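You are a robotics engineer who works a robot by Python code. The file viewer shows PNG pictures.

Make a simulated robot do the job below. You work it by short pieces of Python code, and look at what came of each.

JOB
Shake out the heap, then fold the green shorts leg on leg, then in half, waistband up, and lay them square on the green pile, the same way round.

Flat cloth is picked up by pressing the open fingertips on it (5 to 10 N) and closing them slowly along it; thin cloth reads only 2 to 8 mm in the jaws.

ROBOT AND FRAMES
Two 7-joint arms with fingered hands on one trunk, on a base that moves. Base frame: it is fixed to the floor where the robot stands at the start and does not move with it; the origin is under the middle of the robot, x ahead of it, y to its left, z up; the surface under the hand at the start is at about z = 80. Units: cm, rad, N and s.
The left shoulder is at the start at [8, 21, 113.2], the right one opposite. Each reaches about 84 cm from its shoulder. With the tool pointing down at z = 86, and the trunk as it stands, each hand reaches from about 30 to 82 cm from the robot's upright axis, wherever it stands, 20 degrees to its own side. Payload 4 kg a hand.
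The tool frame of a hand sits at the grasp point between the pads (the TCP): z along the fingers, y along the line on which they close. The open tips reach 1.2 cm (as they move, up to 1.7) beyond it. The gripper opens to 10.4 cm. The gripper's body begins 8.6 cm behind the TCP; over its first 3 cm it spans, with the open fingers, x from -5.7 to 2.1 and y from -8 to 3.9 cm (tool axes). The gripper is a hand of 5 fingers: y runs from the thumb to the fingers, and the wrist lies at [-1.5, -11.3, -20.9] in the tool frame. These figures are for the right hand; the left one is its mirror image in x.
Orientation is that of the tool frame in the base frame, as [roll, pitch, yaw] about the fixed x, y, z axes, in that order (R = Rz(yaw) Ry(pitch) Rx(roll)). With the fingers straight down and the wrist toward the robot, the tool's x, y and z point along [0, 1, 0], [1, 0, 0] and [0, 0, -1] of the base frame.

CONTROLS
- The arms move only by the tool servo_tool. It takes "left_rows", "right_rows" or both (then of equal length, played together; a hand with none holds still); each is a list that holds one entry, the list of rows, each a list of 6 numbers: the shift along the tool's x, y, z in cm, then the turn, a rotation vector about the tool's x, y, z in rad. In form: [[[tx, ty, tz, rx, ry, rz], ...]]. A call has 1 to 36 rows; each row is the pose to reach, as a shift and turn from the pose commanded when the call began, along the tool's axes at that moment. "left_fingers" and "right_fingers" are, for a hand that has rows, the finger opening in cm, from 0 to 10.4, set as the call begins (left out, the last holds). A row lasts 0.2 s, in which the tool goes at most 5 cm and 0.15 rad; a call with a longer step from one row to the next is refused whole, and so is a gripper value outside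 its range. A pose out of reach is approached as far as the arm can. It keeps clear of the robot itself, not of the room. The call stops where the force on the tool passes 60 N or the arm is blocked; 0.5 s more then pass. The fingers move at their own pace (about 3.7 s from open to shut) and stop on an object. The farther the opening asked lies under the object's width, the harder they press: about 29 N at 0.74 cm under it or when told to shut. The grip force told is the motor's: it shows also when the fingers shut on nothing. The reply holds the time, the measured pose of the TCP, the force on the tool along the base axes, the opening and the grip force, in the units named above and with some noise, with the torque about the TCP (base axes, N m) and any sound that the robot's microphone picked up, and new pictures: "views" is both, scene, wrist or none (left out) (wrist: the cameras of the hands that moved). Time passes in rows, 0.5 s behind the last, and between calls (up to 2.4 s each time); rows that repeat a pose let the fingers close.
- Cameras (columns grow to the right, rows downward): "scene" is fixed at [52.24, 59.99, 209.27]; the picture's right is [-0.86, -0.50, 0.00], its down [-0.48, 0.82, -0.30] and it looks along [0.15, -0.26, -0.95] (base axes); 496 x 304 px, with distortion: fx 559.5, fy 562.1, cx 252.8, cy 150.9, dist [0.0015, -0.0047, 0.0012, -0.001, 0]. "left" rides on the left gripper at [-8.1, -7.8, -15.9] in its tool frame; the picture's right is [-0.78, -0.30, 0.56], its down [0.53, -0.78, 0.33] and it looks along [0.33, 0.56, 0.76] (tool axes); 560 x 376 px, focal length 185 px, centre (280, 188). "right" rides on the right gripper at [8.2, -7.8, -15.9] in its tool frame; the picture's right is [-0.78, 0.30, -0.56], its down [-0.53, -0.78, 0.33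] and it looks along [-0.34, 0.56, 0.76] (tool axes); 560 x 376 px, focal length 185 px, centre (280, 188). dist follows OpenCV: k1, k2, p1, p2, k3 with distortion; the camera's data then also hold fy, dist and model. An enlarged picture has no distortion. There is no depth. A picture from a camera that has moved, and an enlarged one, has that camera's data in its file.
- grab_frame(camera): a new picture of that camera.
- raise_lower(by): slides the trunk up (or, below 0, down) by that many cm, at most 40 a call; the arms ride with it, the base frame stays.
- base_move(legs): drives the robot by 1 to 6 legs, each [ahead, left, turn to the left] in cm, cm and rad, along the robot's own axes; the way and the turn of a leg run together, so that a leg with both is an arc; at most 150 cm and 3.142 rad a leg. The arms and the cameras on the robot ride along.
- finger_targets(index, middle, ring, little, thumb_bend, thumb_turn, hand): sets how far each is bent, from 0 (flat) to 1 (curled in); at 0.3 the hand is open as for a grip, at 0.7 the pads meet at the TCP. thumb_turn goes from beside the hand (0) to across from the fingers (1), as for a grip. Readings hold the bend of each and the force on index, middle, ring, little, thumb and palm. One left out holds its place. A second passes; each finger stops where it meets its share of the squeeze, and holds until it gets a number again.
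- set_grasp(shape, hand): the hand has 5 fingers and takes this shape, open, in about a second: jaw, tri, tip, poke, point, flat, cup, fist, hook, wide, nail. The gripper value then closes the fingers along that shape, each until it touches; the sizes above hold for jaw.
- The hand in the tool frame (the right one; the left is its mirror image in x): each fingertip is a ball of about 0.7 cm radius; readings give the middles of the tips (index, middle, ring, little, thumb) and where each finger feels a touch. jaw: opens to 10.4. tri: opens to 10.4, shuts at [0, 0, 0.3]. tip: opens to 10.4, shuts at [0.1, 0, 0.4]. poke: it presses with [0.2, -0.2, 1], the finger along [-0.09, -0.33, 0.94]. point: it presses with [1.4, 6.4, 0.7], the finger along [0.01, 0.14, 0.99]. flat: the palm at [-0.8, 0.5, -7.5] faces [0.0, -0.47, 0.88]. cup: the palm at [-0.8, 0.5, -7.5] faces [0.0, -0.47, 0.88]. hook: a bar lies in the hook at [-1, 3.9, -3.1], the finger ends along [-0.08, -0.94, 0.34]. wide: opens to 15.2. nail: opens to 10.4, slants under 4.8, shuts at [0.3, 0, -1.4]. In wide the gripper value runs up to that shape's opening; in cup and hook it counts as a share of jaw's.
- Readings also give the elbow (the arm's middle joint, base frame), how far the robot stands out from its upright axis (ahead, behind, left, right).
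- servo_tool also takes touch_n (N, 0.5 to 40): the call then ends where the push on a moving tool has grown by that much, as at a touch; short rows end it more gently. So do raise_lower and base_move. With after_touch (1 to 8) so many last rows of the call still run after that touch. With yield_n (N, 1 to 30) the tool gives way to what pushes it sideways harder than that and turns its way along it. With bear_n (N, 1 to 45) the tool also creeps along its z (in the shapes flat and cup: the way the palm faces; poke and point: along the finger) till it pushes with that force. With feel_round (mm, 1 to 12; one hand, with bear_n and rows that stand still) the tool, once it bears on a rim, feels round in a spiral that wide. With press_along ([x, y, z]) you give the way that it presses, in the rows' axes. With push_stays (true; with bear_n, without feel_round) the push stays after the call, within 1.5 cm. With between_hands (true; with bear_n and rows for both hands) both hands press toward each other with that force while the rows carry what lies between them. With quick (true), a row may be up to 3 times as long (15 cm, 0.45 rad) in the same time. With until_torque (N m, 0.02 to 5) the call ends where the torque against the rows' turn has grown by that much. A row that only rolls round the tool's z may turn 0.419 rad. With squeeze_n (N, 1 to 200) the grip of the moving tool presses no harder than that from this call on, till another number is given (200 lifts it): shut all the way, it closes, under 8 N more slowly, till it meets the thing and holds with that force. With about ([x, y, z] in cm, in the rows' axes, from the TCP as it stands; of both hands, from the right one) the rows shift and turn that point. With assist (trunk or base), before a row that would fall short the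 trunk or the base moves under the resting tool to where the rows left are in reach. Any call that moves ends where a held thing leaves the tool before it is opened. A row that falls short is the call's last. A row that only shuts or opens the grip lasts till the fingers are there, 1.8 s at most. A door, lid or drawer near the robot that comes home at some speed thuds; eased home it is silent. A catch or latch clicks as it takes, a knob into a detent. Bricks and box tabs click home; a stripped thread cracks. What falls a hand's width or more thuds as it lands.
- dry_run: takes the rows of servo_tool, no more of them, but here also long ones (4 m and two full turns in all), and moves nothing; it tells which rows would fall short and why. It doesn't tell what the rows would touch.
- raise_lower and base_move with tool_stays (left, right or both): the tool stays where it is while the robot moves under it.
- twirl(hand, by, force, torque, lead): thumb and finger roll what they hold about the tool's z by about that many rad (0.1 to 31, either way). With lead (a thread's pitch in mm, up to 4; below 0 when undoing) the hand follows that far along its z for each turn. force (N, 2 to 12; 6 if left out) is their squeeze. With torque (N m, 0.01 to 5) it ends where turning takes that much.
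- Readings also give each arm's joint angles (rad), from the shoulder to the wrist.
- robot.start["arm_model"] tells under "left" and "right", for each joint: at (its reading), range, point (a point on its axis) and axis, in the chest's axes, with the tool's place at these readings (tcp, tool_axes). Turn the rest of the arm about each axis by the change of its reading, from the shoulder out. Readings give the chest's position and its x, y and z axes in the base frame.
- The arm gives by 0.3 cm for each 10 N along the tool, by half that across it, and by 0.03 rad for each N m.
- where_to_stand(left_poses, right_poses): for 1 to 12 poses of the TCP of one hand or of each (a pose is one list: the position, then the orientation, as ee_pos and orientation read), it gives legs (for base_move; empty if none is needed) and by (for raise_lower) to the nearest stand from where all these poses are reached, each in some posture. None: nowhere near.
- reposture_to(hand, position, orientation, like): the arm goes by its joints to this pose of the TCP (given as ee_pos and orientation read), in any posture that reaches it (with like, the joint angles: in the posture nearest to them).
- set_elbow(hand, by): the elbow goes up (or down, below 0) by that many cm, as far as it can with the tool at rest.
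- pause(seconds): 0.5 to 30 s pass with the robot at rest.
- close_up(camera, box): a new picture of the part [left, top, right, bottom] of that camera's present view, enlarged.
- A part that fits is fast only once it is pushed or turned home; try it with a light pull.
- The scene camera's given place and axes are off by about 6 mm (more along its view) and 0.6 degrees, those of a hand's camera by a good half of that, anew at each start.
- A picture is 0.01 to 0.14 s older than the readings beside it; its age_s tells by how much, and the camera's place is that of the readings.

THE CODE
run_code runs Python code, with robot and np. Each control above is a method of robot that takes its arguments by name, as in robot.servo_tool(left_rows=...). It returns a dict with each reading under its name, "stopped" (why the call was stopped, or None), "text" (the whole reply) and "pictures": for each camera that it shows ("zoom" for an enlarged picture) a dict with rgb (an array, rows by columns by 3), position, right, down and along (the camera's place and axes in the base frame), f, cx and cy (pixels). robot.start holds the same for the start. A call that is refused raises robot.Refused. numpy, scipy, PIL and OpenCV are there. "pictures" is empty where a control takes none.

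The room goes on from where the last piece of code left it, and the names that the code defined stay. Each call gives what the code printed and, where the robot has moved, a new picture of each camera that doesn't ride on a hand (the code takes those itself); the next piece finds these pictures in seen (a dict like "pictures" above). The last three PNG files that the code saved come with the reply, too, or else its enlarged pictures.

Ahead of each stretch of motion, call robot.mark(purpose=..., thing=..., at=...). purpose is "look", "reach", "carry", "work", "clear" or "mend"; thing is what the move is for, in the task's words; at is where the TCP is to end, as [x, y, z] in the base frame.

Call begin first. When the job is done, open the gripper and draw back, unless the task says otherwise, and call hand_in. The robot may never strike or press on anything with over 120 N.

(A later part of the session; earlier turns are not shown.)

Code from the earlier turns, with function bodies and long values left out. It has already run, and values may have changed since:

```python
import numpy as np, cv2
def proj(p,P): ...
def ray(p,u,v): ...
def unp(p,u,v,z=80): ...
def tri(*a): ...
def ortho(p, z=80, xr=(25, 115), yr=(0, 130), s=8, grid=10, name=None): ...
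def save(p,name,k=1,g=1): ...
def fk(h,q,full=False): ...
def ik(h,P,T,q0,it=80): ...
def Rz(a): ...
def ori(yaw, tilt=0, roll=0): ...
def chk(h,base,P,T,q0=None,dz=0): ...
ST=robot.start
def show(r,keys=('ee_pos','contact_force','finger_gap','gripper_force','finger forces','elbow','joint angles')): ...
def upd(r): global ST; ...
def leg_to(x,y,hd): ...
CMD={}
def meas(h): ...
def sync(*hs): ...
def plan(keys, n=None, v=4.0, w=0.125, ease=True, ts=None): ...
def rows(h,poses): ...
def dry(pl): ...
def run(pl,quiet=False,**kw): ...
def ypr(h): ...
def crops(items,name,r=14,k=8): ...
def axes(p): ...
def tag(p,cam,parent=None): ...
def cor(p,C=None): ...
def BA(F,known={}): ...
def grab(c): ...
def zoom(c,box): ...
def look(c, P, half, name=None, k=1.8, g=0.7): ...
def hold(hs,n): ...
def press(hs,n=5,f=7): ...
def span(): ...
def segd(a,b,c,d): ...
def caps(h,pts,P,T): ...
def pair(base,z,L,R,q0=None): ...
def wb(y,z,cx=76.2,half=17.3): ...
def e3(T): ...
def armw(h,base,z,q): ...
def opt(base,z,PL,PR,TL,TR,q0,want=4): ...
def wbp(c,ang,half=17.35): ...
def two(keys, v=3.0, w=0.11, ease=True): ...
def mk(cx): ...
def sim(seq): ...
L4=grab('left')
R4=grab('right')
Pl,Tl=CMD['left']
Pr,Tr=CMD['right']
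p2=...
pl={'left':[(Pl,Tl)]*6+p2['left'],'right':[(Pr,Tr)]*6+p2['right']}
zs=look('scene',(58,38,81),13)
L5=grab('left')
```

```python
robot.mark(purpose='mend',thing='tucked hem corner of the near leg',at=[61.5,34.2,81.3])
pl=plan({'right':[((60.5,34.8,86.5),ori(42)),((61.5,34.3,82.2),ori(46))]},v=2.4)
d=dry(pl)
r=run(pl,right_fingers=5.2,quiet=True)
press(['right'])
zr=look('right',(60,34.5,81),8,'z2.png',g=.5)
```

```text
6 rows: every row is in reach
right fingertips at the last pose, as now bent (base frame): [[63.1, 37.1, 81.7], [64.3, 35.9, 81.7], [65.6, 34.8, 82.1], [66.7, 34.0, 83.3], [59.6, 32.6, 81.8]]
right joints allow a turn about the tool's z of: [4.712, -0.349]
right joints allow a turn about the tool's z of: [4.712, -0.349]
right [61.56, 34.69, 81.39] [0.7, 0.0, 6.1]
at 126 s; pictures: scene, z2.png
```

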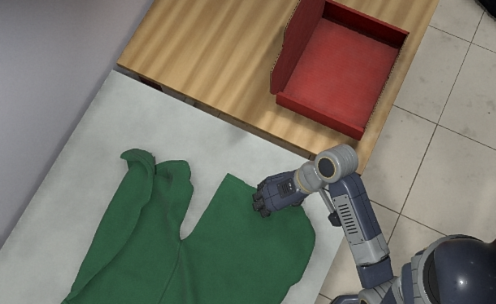

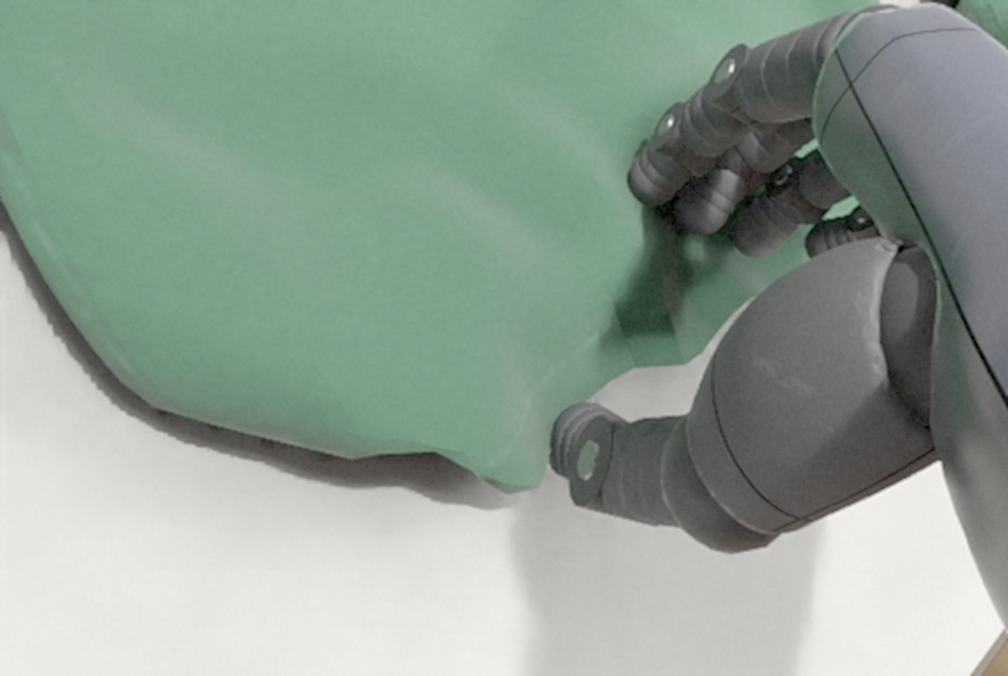

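```python
r=run(hold(['right'],8),bear_n=6,right_fingers=0,quiet=True)
print(ST['right_fingertips'],ST['right_finger_gap'])
robot.mark(purpose='mend',thing='tucked hem corner of the near leg',at=[61,36,92.5])
pl=plan({'right':[((61.4,34.8,85),ori(46)),((61,36,92.5),ori(44,4))]},v=2.2)
r=run(pl)
zr=look('right',(57,36,85),14,'z2.png',g=.55);zs=look('scene',(58,38,84),16,'z3.png',k=2)
```

```text
right joints allow a turn about the tool's z of: [4.712, -0.349]
[[0.8, 0.91, 0.54], [-1.45, 0.42, 0.37], [-2.76, -0.09, 0.0], [-4.23, 0.08, -1.23], [0.12, -0.47, 0.38]] 0.0
right joints allow a turn about the tool's z of: [2.094, 0.0]
stopped: None | clock 131.7 | base [12.53, 53.8, 0.577] | chest [12.85, 53.72, 122.52]
  left ee_pos [55.08, 79.39, 102.89]; contact_force [1.2, 0.5, -0.7]; finger_gap 4.26; gripper_force 0.1; finger forces [0.0, 0.0, 0.1, 0.1, 0.0, 0.1]; elbow [27.2, 98.4, 125.7]; joint angles [0.223, 1.674, -1.611, 1.686, 1.025, -1.48, 1.539]
  right ee_pos [60.95, 35.94, 92.31]; contact_force [1.9, 0.0, -0.5]; finger_gap 0.0; gripper_force 29.0; finger forces [0.0, 0.0, 0.1, 0.0, 0.0, 0.0]; elbow [36.2, 41.8, 93.0]; joint angles [0.555, 0.236, 0.677, 2.035, 0.625, -2.012, -1.084]
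at 132 s; pictures: scene, z2.png, z3.png
```

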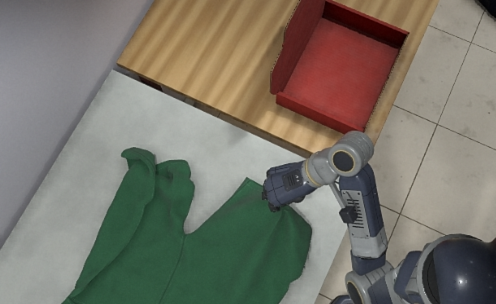

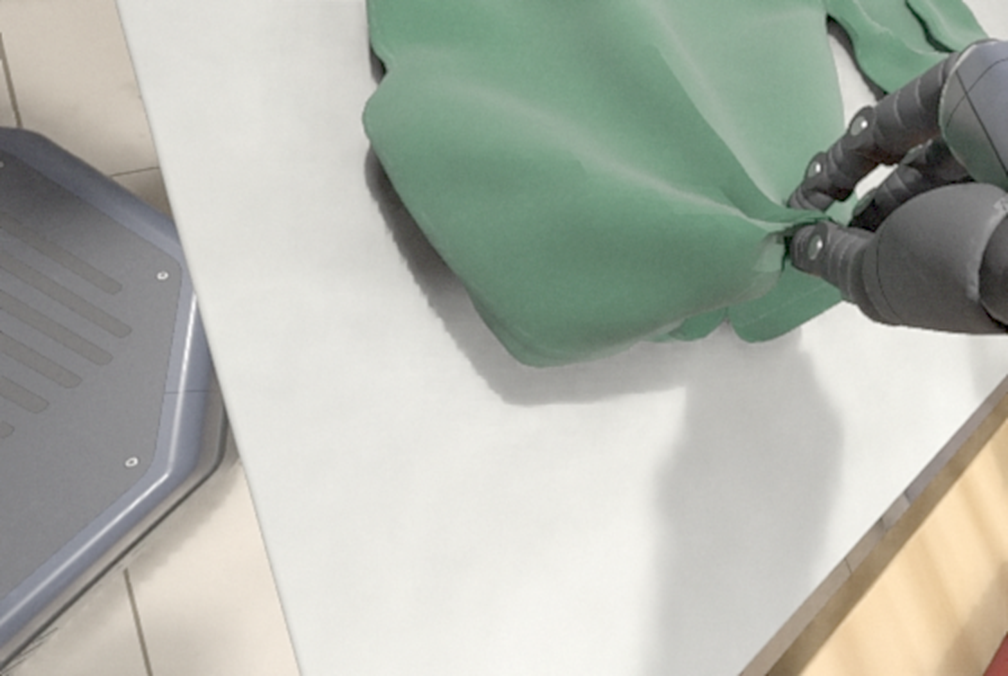

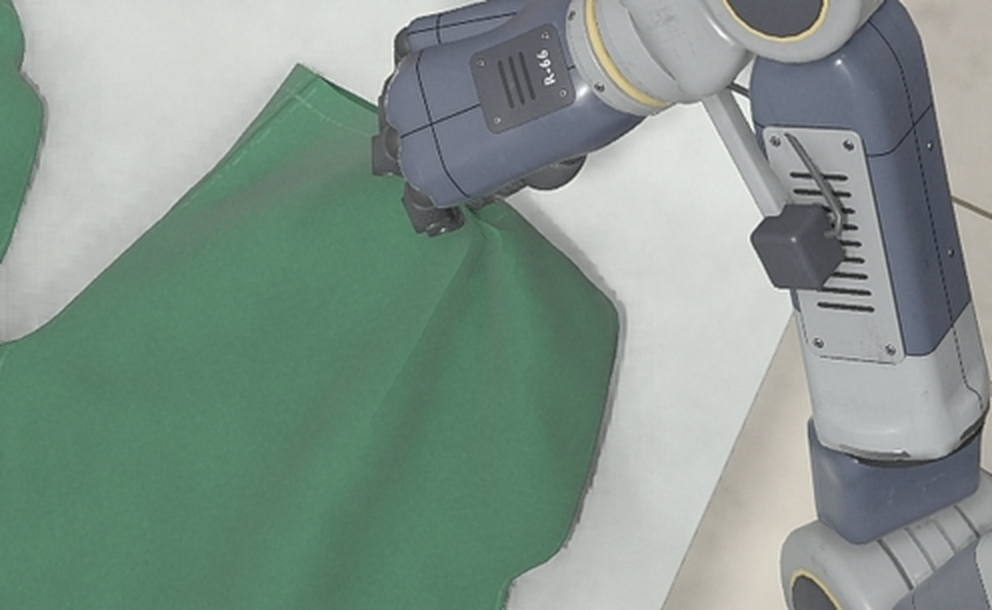

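```python
p=grab('right');save(p,'r.png',2,.6)
c=proj(zr,[[0,0,0]])
o,d=ray(zr,620/1.8,320/1.8);u,v=proj(p,o+20*d)
z=zoom('right',[u-48,v-32,u+48,v+32]);save(z,'z2.png',2,.6)
zs=look('scene',(56,38,84),8,'z3.png',k=2,g=.6)
```

```text
at 132 s; pictures: r.png, z2.png, z3.png
```

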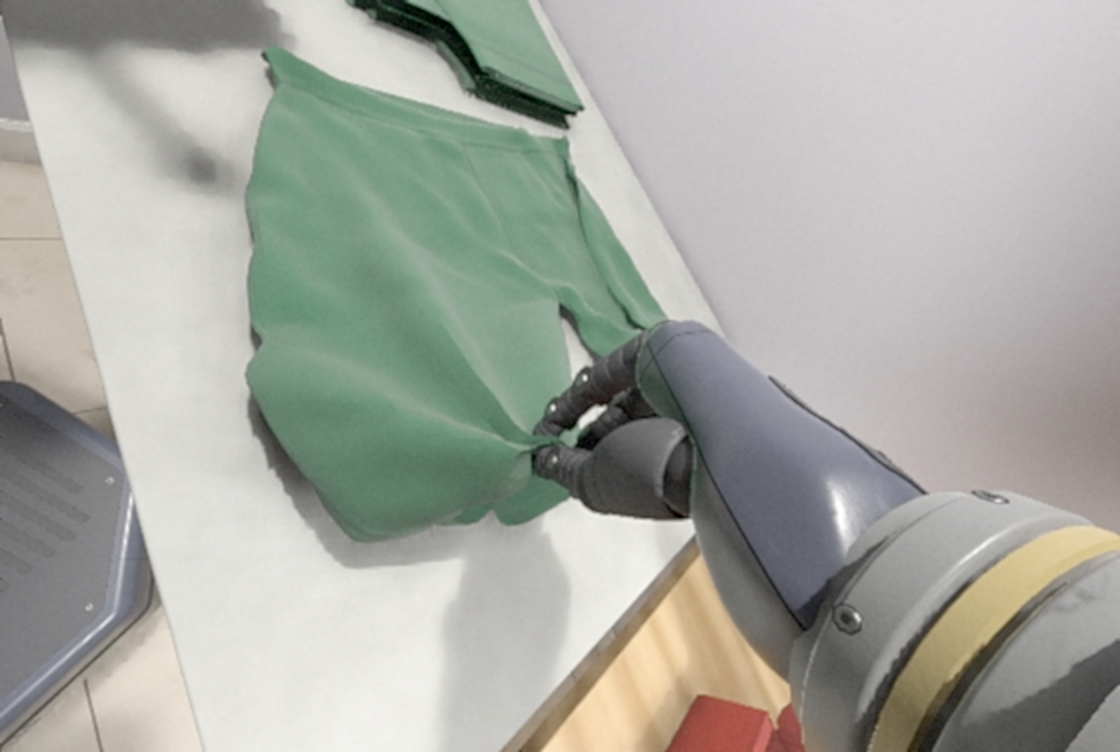

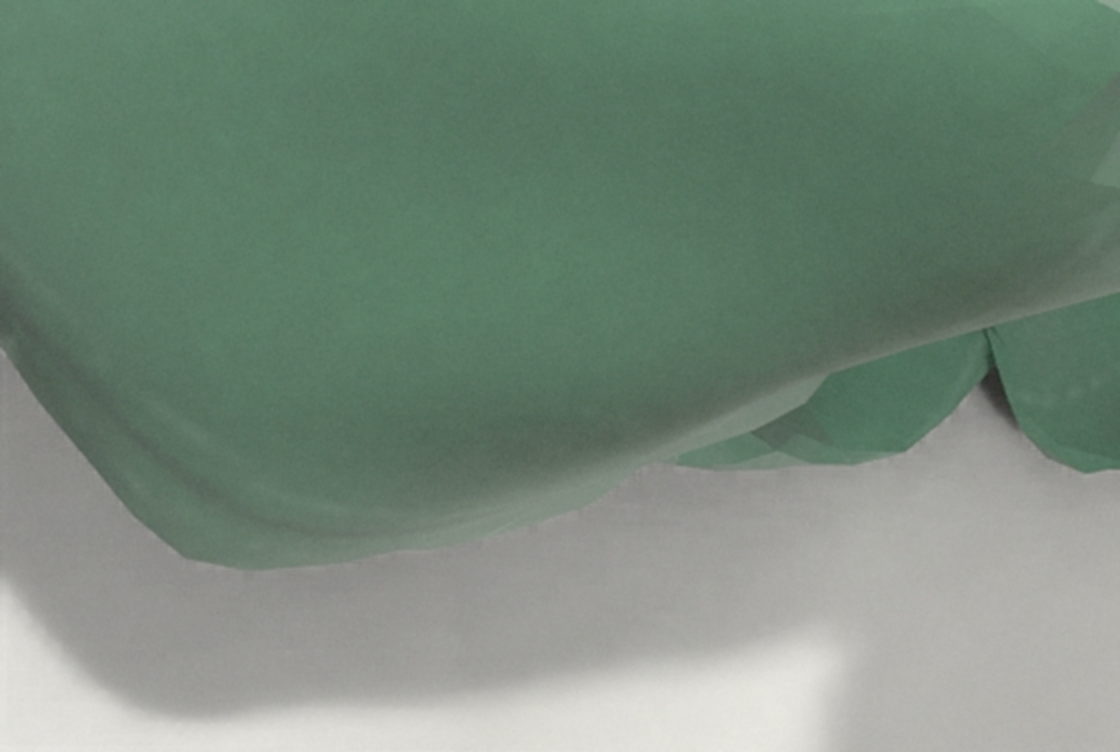

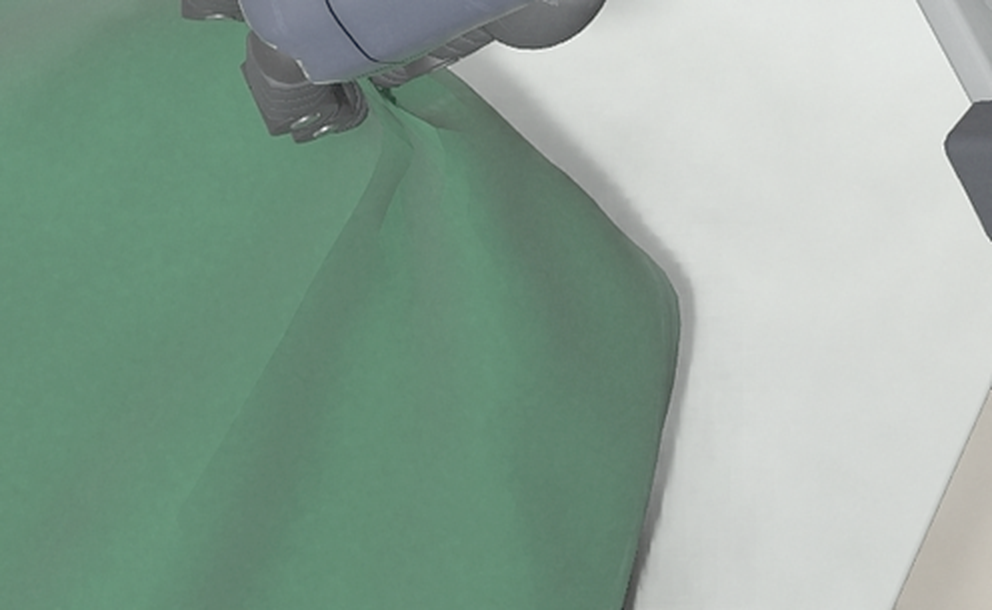

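```python
robot.mark(purpose='mend',thing='tucked hem corner of the near leg',at=[65,38,98])
pl=plan({'right':[((65,38,98),ori(34,8))]},v=2.0)
d=dry(pl)
r=run(pl)
save(grab('right'),'r.png',2,.6)
zr=look('right',(60,38,87),13,'z2.png',g=.55);zs=look('scene',(61,39,84),17,'z3.png',k=2)
```

```text
4 rows: every row is in reach
right fingertips at the last pose, as now bent (base frame): [[65.4, 39.1, 97.5], [66.1, 36.9, 97.6], [66.6, 35.6, 97.8], [67.3, 34.4, 99.0], [64.8, 37.7, 97.5]]
right joints allow a turn about the tool's z of: [4.538, -3.316]
stopped: None | clock 133.3 | base [12.53, 53.8, 0.577] | chest [12.89, 53.74, 122.52]
  left ee_pos [55.09, 79.4, 102.87]; contact_force [1.1, -0.4, 0.5]; finger_gap 4.26; gripper_force 0.1; finger forces [0.1, 0.0, 0.0, 0.0, 0.0, 0.1]; elbow [27.2, 98.4, 125.7]; joint angles [0.223, 1.674, -1.611, 1.686, 1.025, -1.48, 1.539]
  right ee_pos [65.0, 37.86, 97.81]; contact_force [2.1, -1.2, 0.8]; finger_gap 0.0; gripper_force 29.4; finger forces [0.0, 0.0, 0.1, 0.0, 0.0, 0.0]; elbow [40.3, 42.4, 94.1]; joint angles [0.494, 0.382, 0.639, 2.093, 0.531, -1.991, -0.831]
at 134 s; pictures: scene, r.png, z2.png, z3.png
```

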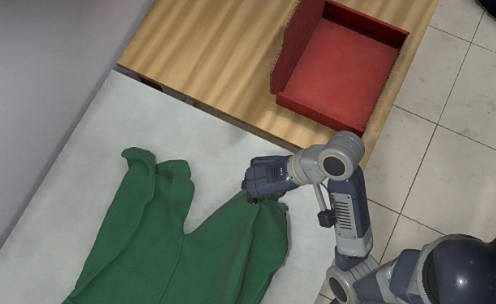

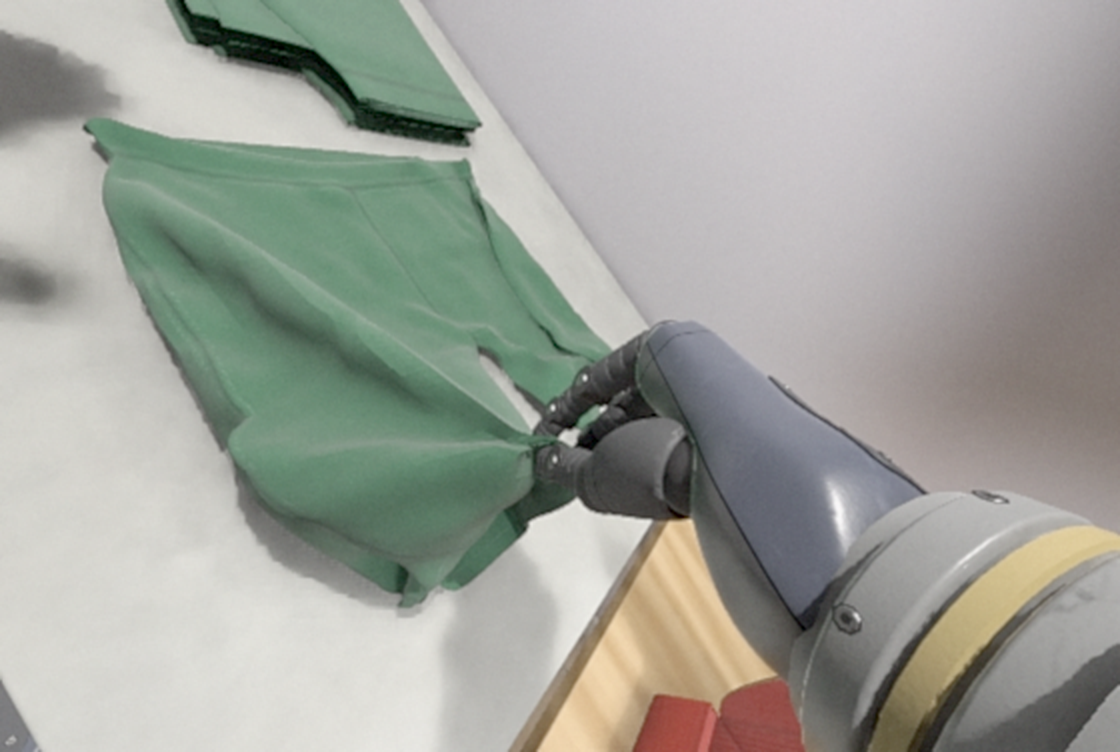

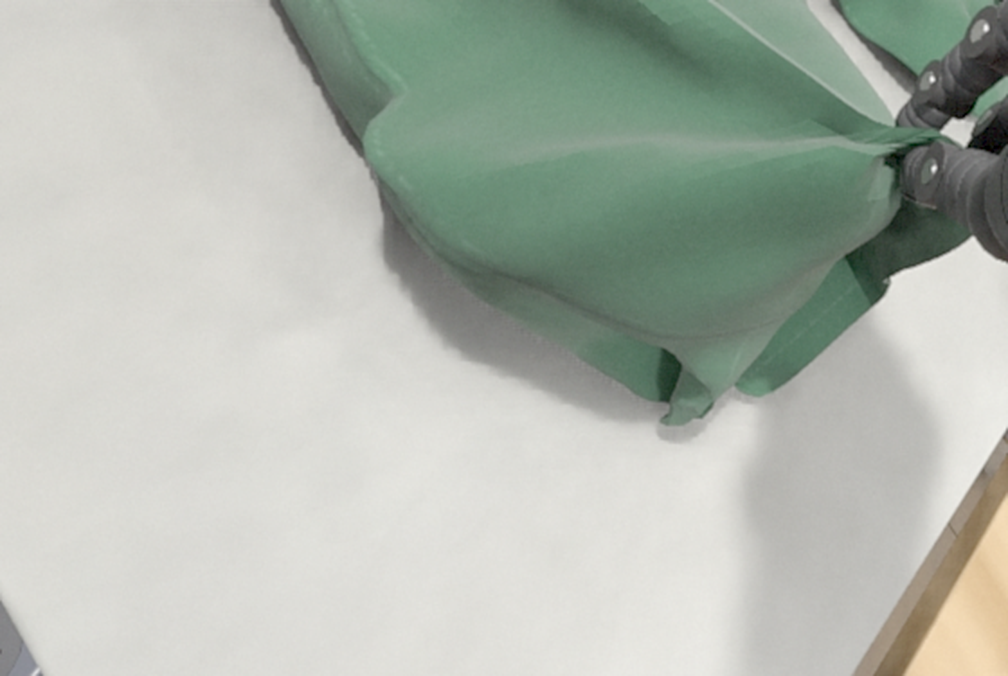

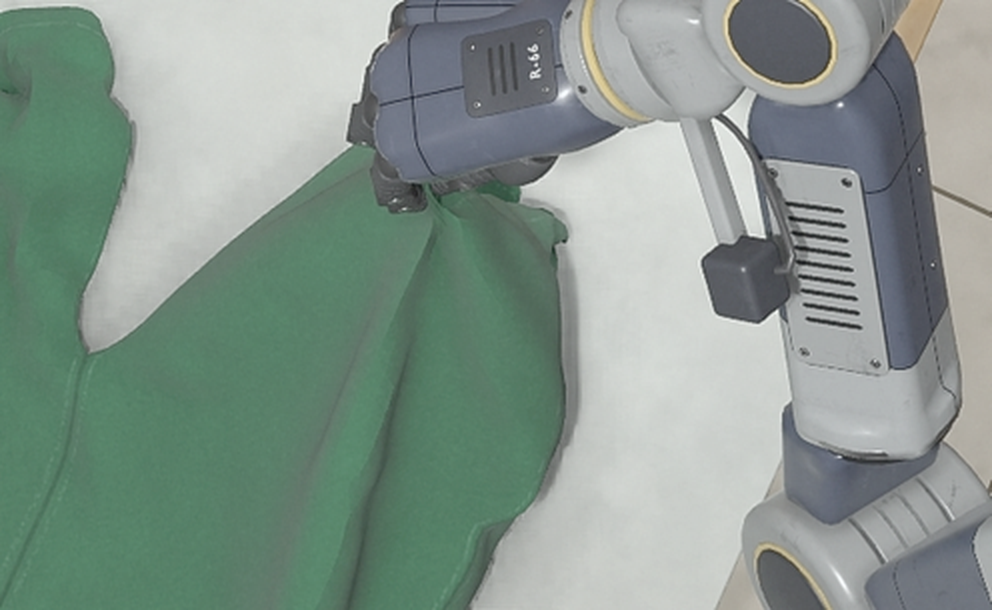

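```python
z=zoom('right',[180,235,275,310]);save(z,'z2.png',2,.6)
zs=look('scene',(61,36,84),6,'z3.png',k=2,g=.6)
```

```text
at 134 s; pictures: z2.png, z3.png
```

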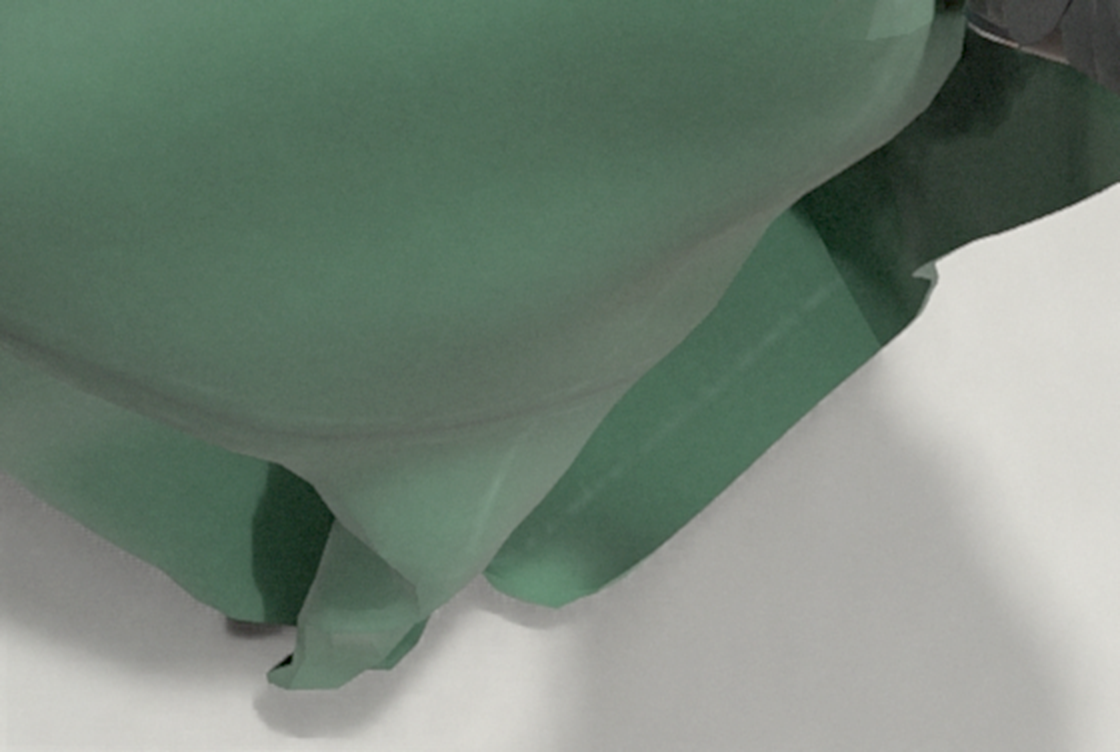

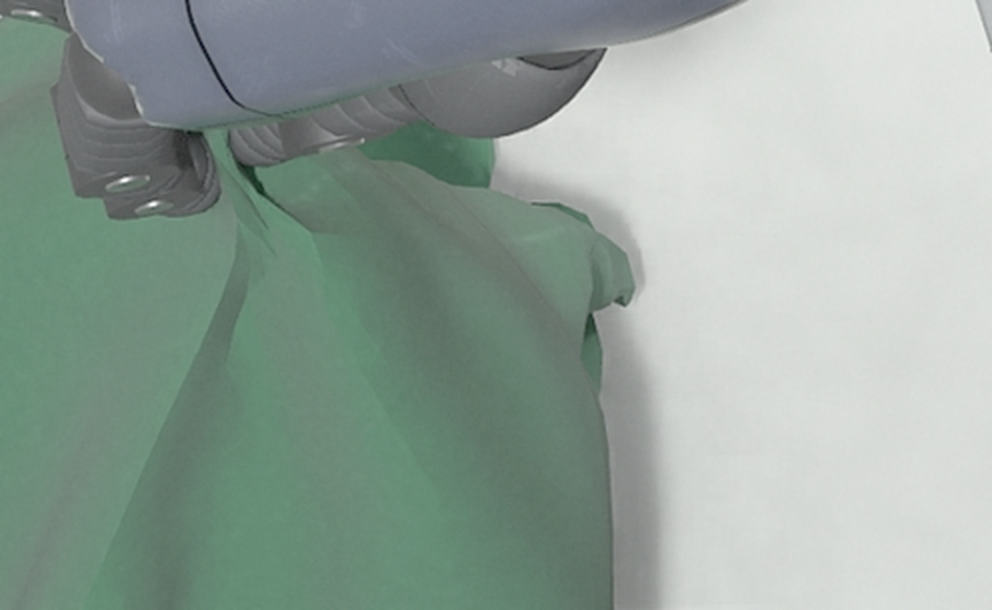

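```python
print('corner',tri((z,640/2,375/2),(zs,440/2,185/2)))
for T1 in [(30,6,0),(20,0,0),(10,0,0),(25,-5,10)]:
    pl=plan({'right':[((56,36,95),ori(*T1)),((49.5,34,91.5),ori(*T1))]},v=2.2)
    r=robot.dry_run(right_rows=rows('right',pl['right']));print(T1,r['text'].split('\n')[0])
```

```text
corner (array([62.44, 35.67, 89.09]), [0.01, 0.01])
(30, 6, 0) every row is in reach
(20, 0, 0) every row is in reach
(10, 0, 0) every row is in reach
(25, -5, 10) right hand would fall short: row 5, 6, 7, 8 (row 5: joint 1, 6 at its end (1 is at the shoulder); short by 1.2 cm and 0.017 rad; another posture of the arm reaches the last pose; with assist the robot looks for a place from which the rows are in reach)
at 134 s; pictures: scene
```

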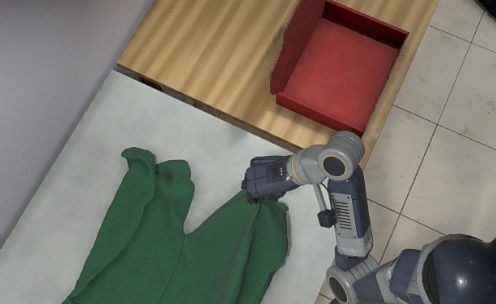

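```python
robot.mark(purpose='mend',thing='hem corner of the near leg',at=[51,33.5,91])
pl=plan({'right':[((57,35.5,95),ori(30,5)),((51,33.5,91.2),ori(28,4))]},v=2.2)
r=run(pl)
save(grab('right'),'r.png',2,.6)
zr=look('right',(52,35,85),12,'z2.png',g=.55);zs=look('scene',(58,39,84),20,'z3.png',k=2)
```

```text
right joints allow a turn about the tool's z of: [0.175, -0.175]
stopped: None | clock 136.0 | base [12.53, 53.8, 0.577] | chest [12.78, 53.73, 122.52]
  left ee_pos [55.05, 79.43, 102.88]; contact_force [1.3, 1.3, 1.3]; finger_gap 4.26; gripper_force 0.0; finger forces [0.0, 0.1, 0.1, 0.0, 0.0, 0.1]; elbow [27.2, 98.4, 125.7]; joint angles [0.223, 1.674, -1.613, 1.684, 1.025, -1.48, 1.538]
  right ee_pos [50.99, 33.41, 91.08]; contact_force [2.4, -0.8, 1.1]; finger_gap 0.0; gripper_force 29.3; finger forces [0.0, 0.0, 0.0, 0.0, 0.0, 0.1]; elbow [22.1, 42.4, 93.8]; joint angles [0.642, -0.251, 0.819, 2.306, 0.908, -1.789, -0.969]
at 137 s; pictures: scene, r.png, z2.png, z3.png
```

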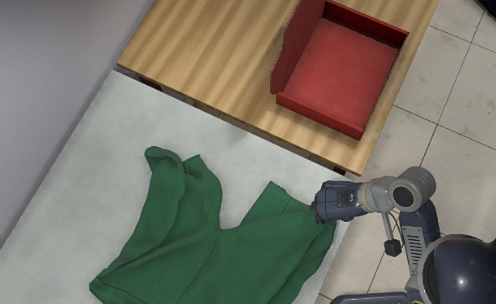

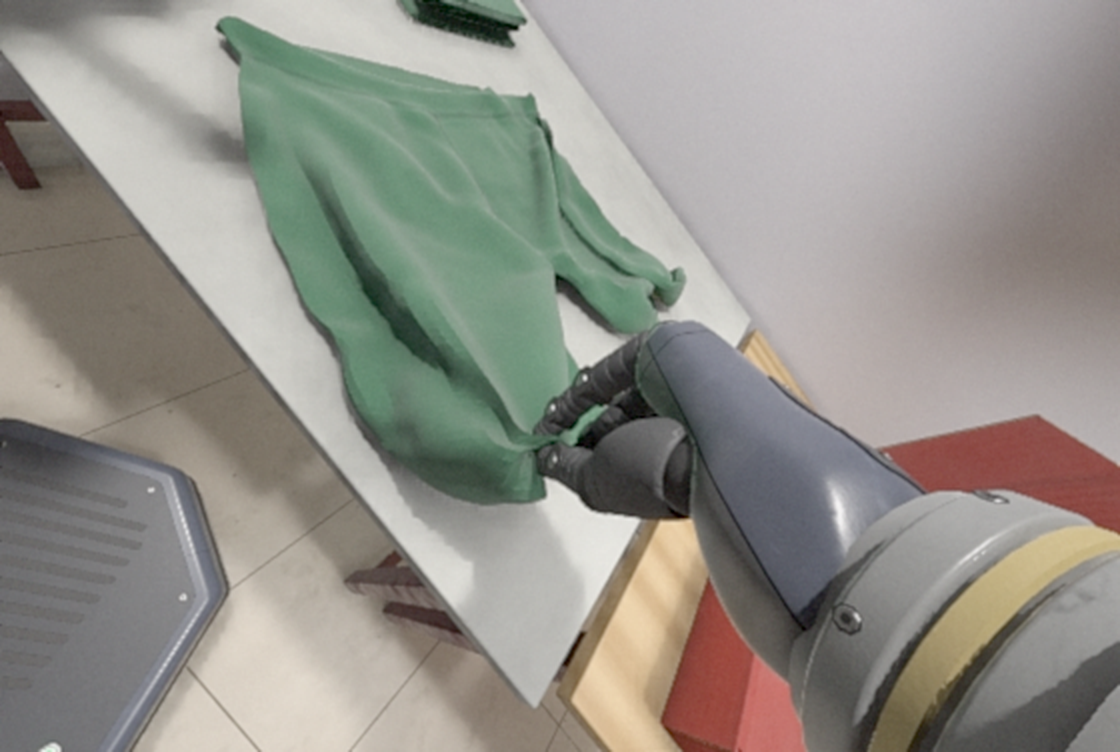

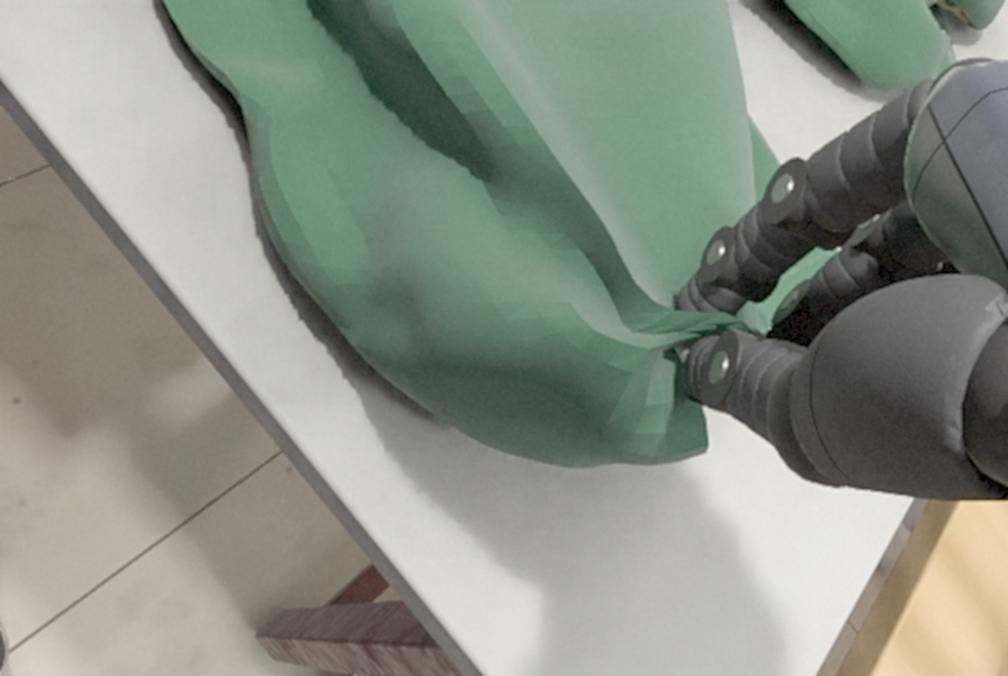

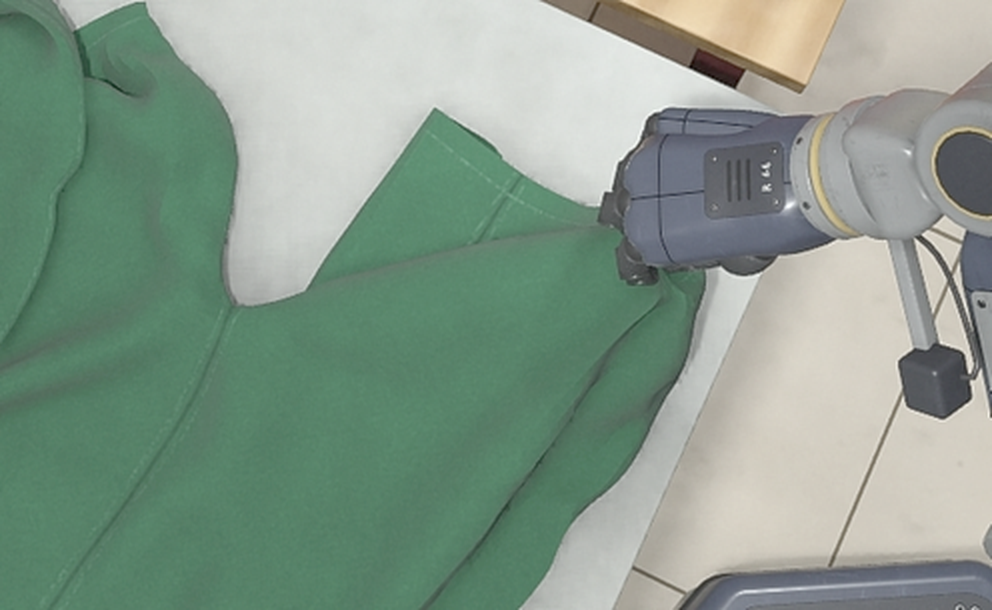

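```python
robot.mark(purpose='mend',thing='hem corner of the near leg',at=[63.5,33.5,83])
pl=plan({'right':[((56,33.5,91.5),ori(30,3)),((61,33.5,87.5),ori(32,2)),((64.5,33.5,83.2),ori(34,0))]},v=2.0)
d=dry(pl)
r=run(pl)
zr=look('right',(57,33,82),12,'z2.png',g=.55);zs=look('scene',(60,37,82),18,'z3.png',k=2)
```

```text
9 rows: every row is in reach
right fingertips at the last pose, as now bent (base frame): [[64.9, 34.7, 82.5], [65.5, 32.4, 82.6], [66.0, 31.1, 83.0], [66.9, 30.0, 84.2], [64.3, 33.3, 82.7]]
right joints allow a turn about the tool's z of: [4.363, -0.698]
stopped: None | clock 139.3 | base [12.53, 53.8, 0.577] | chest [12.83, 53.72, 122.52]
  left ee_pos [55.06, 79.39, 102.89]; contact_force [0.3, 0.0, -0.6]; finger_gap 4.26; gripper_force 0.2; finger forces [0.0, 0.0, 0.0, 0.1, 0.0, 0.0]; elbow [27.2, 98.4, 125.7]; joint angles [0.223, 1.674, -1.613, 1.686, 1.025, -1.48, 1.539]
  right ee_pos [64.45, 33.44, 82.95]; contact_force [-0.1, -0.7, 0.3]; finger_gap 0.0; gripper_force 28.9; finger forces [0.0, 0.0, 0.0, 0.1, 0.1, 0.0]; elbow [33.0, 41.9, 92.6]; joint angles [0.468, 0.133, 0.696, 1.792, 0.506, -1.618, -1.087]
at 142 s; pictures: scene, z2.png, z3.png
```

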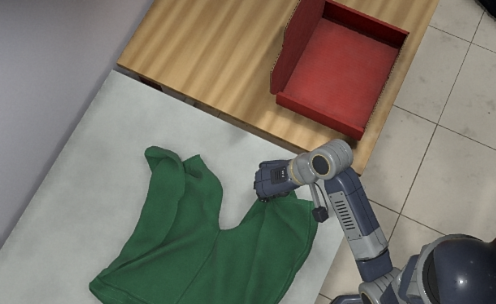

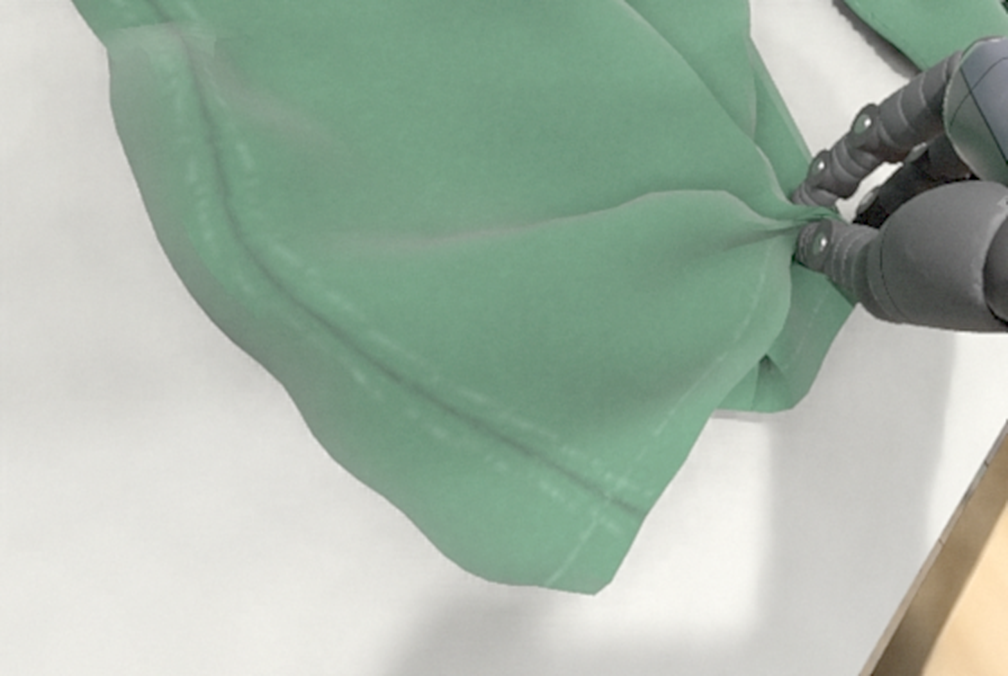

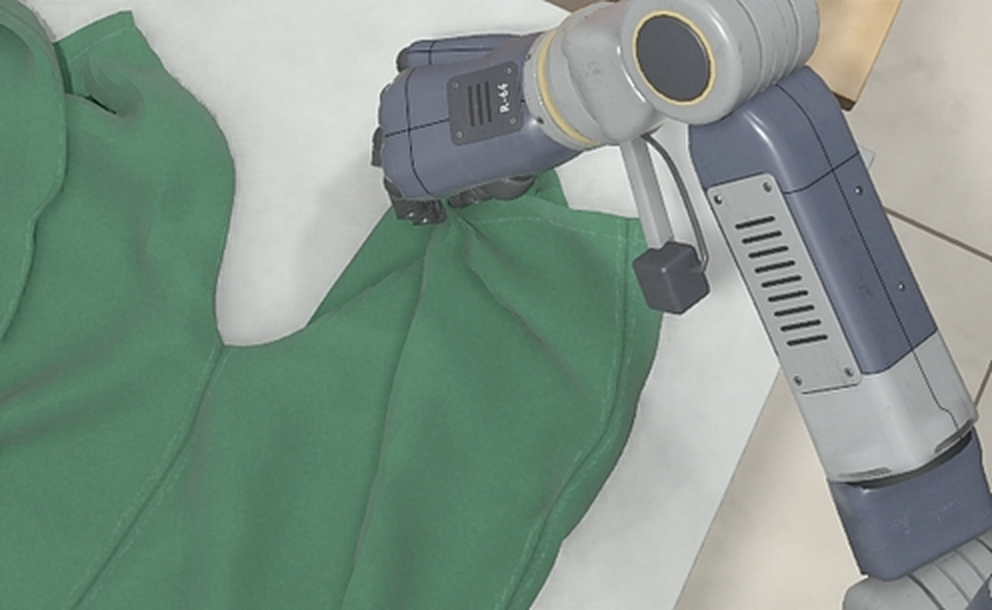

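```python
robot.mark(purpose='reach',thing='outer hem corner of the near leg',at=[55,29,92])
P,T=CMD['right']
pl={'right':[(P,T)]*6+plan({'right':[(P+[-.5,-1.5,4.5],T),((55,28,92),ori(22,2))]},v=2.6)['right']}
d=dry(pl)
r=run(pl,right_fingers=5.2)
def mosaic(name,cams=('scene','left','right'),z=80.6,xr=(40,116),yr=(15,95),s=11,grid=5):
    ims=[ortho(grab(c),z=z,xr=xr,yr=yr,s=s,grid=grid) for c in cams]
    for c,im in zip(cams,ims): save(im,f'{name}_{c}.png',1,.75)
mosaic('o')
```

```text
12 rows: every row is in reach
right fingertips at the last pose, as now bent (base frame): [[55.6, 29.0, 91.4], [55.8, 26.7, 91.4], [56.0, 25.3, 91.8], [56.6, 24.0, 93.0], [54.8, 27.8, 91.5]]
right joints allow a turn about the tool's z of: [1.92, 0.0]
stopped: None | clock 146.6 | base [12.53, 53.8, 0.577] | chest [12.79, 53.7, 122.52]
  left ee_pos [55.06, 79.4, 102.89]; contact_force [-0.5, -0.2, -1.1]; finger_gap 4.26; gripper_force 0.0; finger forces [0.1, 0.0, 0.0, 0.0, 0.0, 0.0]; elbow [27.2, 98.4, 125.7]; joint angles [0.223, 1.674, -1.613, 1.684, 1.025, -1.48, 1.538]
  right ee_pos [54.89, 27.93, 91.85]; contact_force [2.1, -1.5, 1.6]; finger_gap 5.26; gripper_force 0.1; finger forces [0.0, 0.1, 0.1, 0.0, 0.0, 0.0]; elbow [33.2, 41.7, 92.6]; joint angles [0.689, 0.119, 0.878, 2.15, 0.642, -1.991, -1.033]
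at 147 s; pictures: scene, o_scene.png, o_left.png, o_right.png
```

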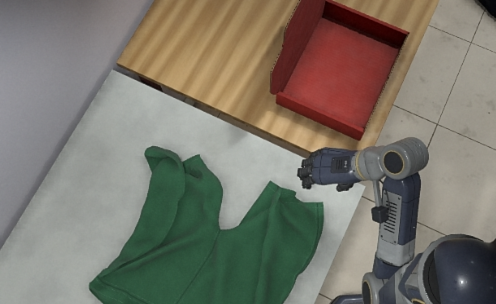

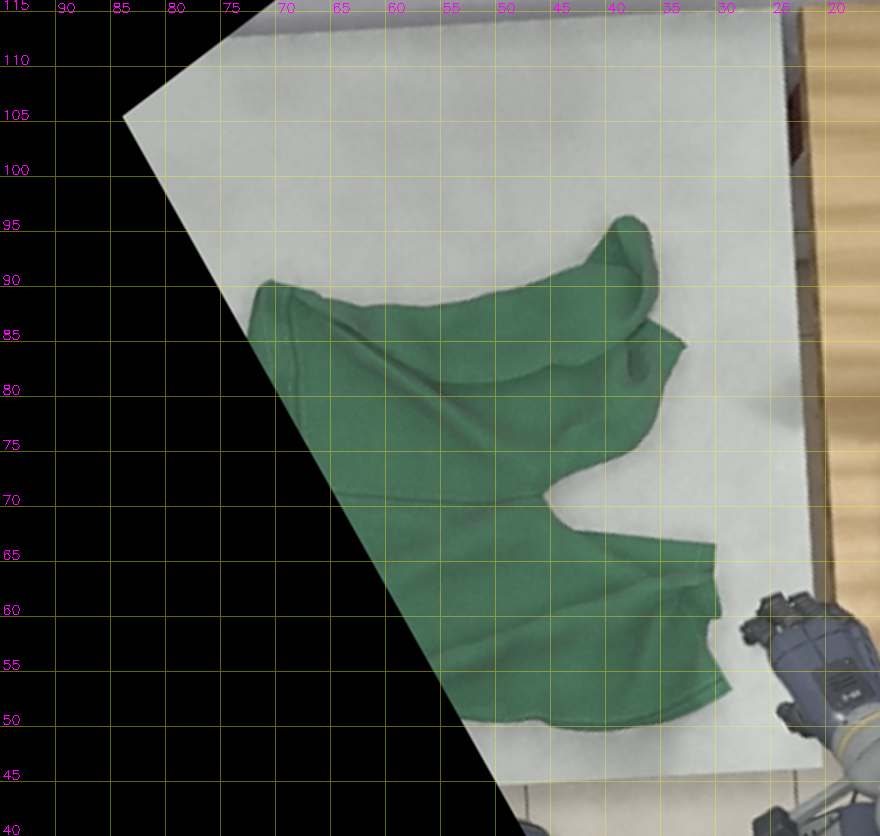

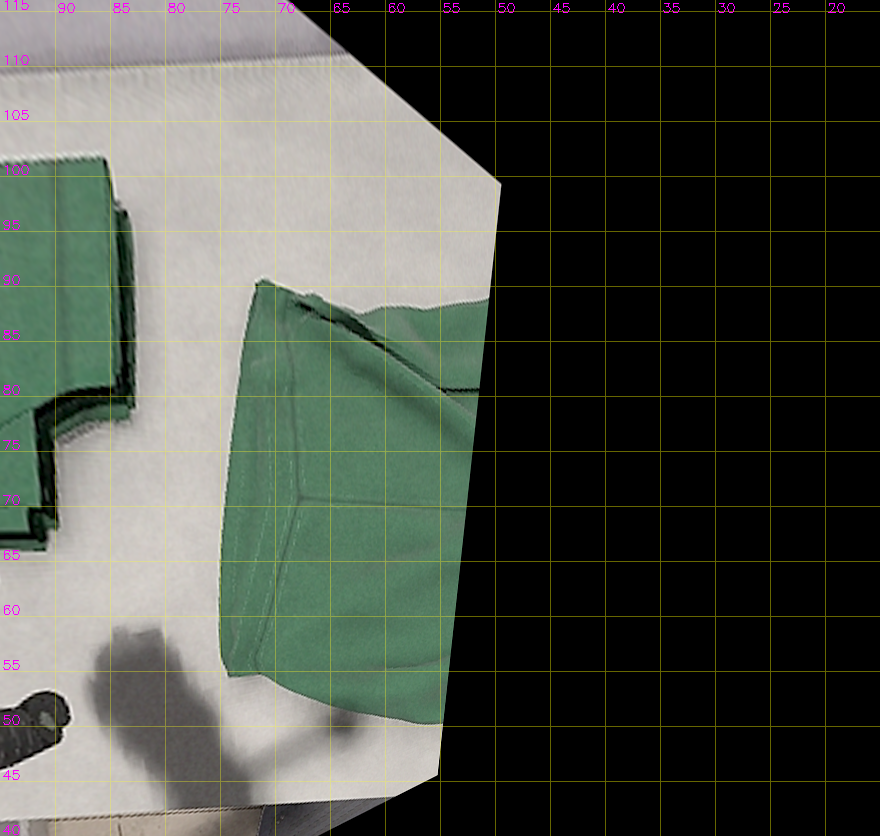

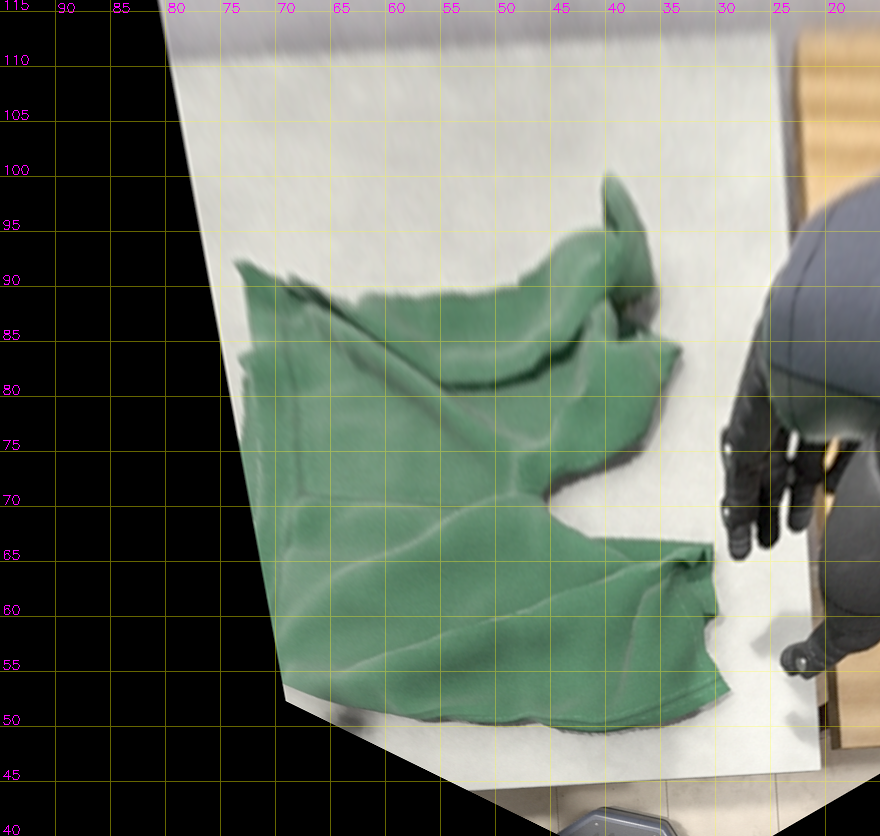

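```python
zsn=look('scene',(61,36,81),12,'z1.png',k=2.2,g=.6);zsf=look('scene',(87,40,81),13,'z2.png',k=2.2,g=.6);zrn=look('right',(62,32,81),8,'z3.png',k=2,g=.55)
```

```text
at 147 s; pictures: z1.png, z2.png, z3.png
```

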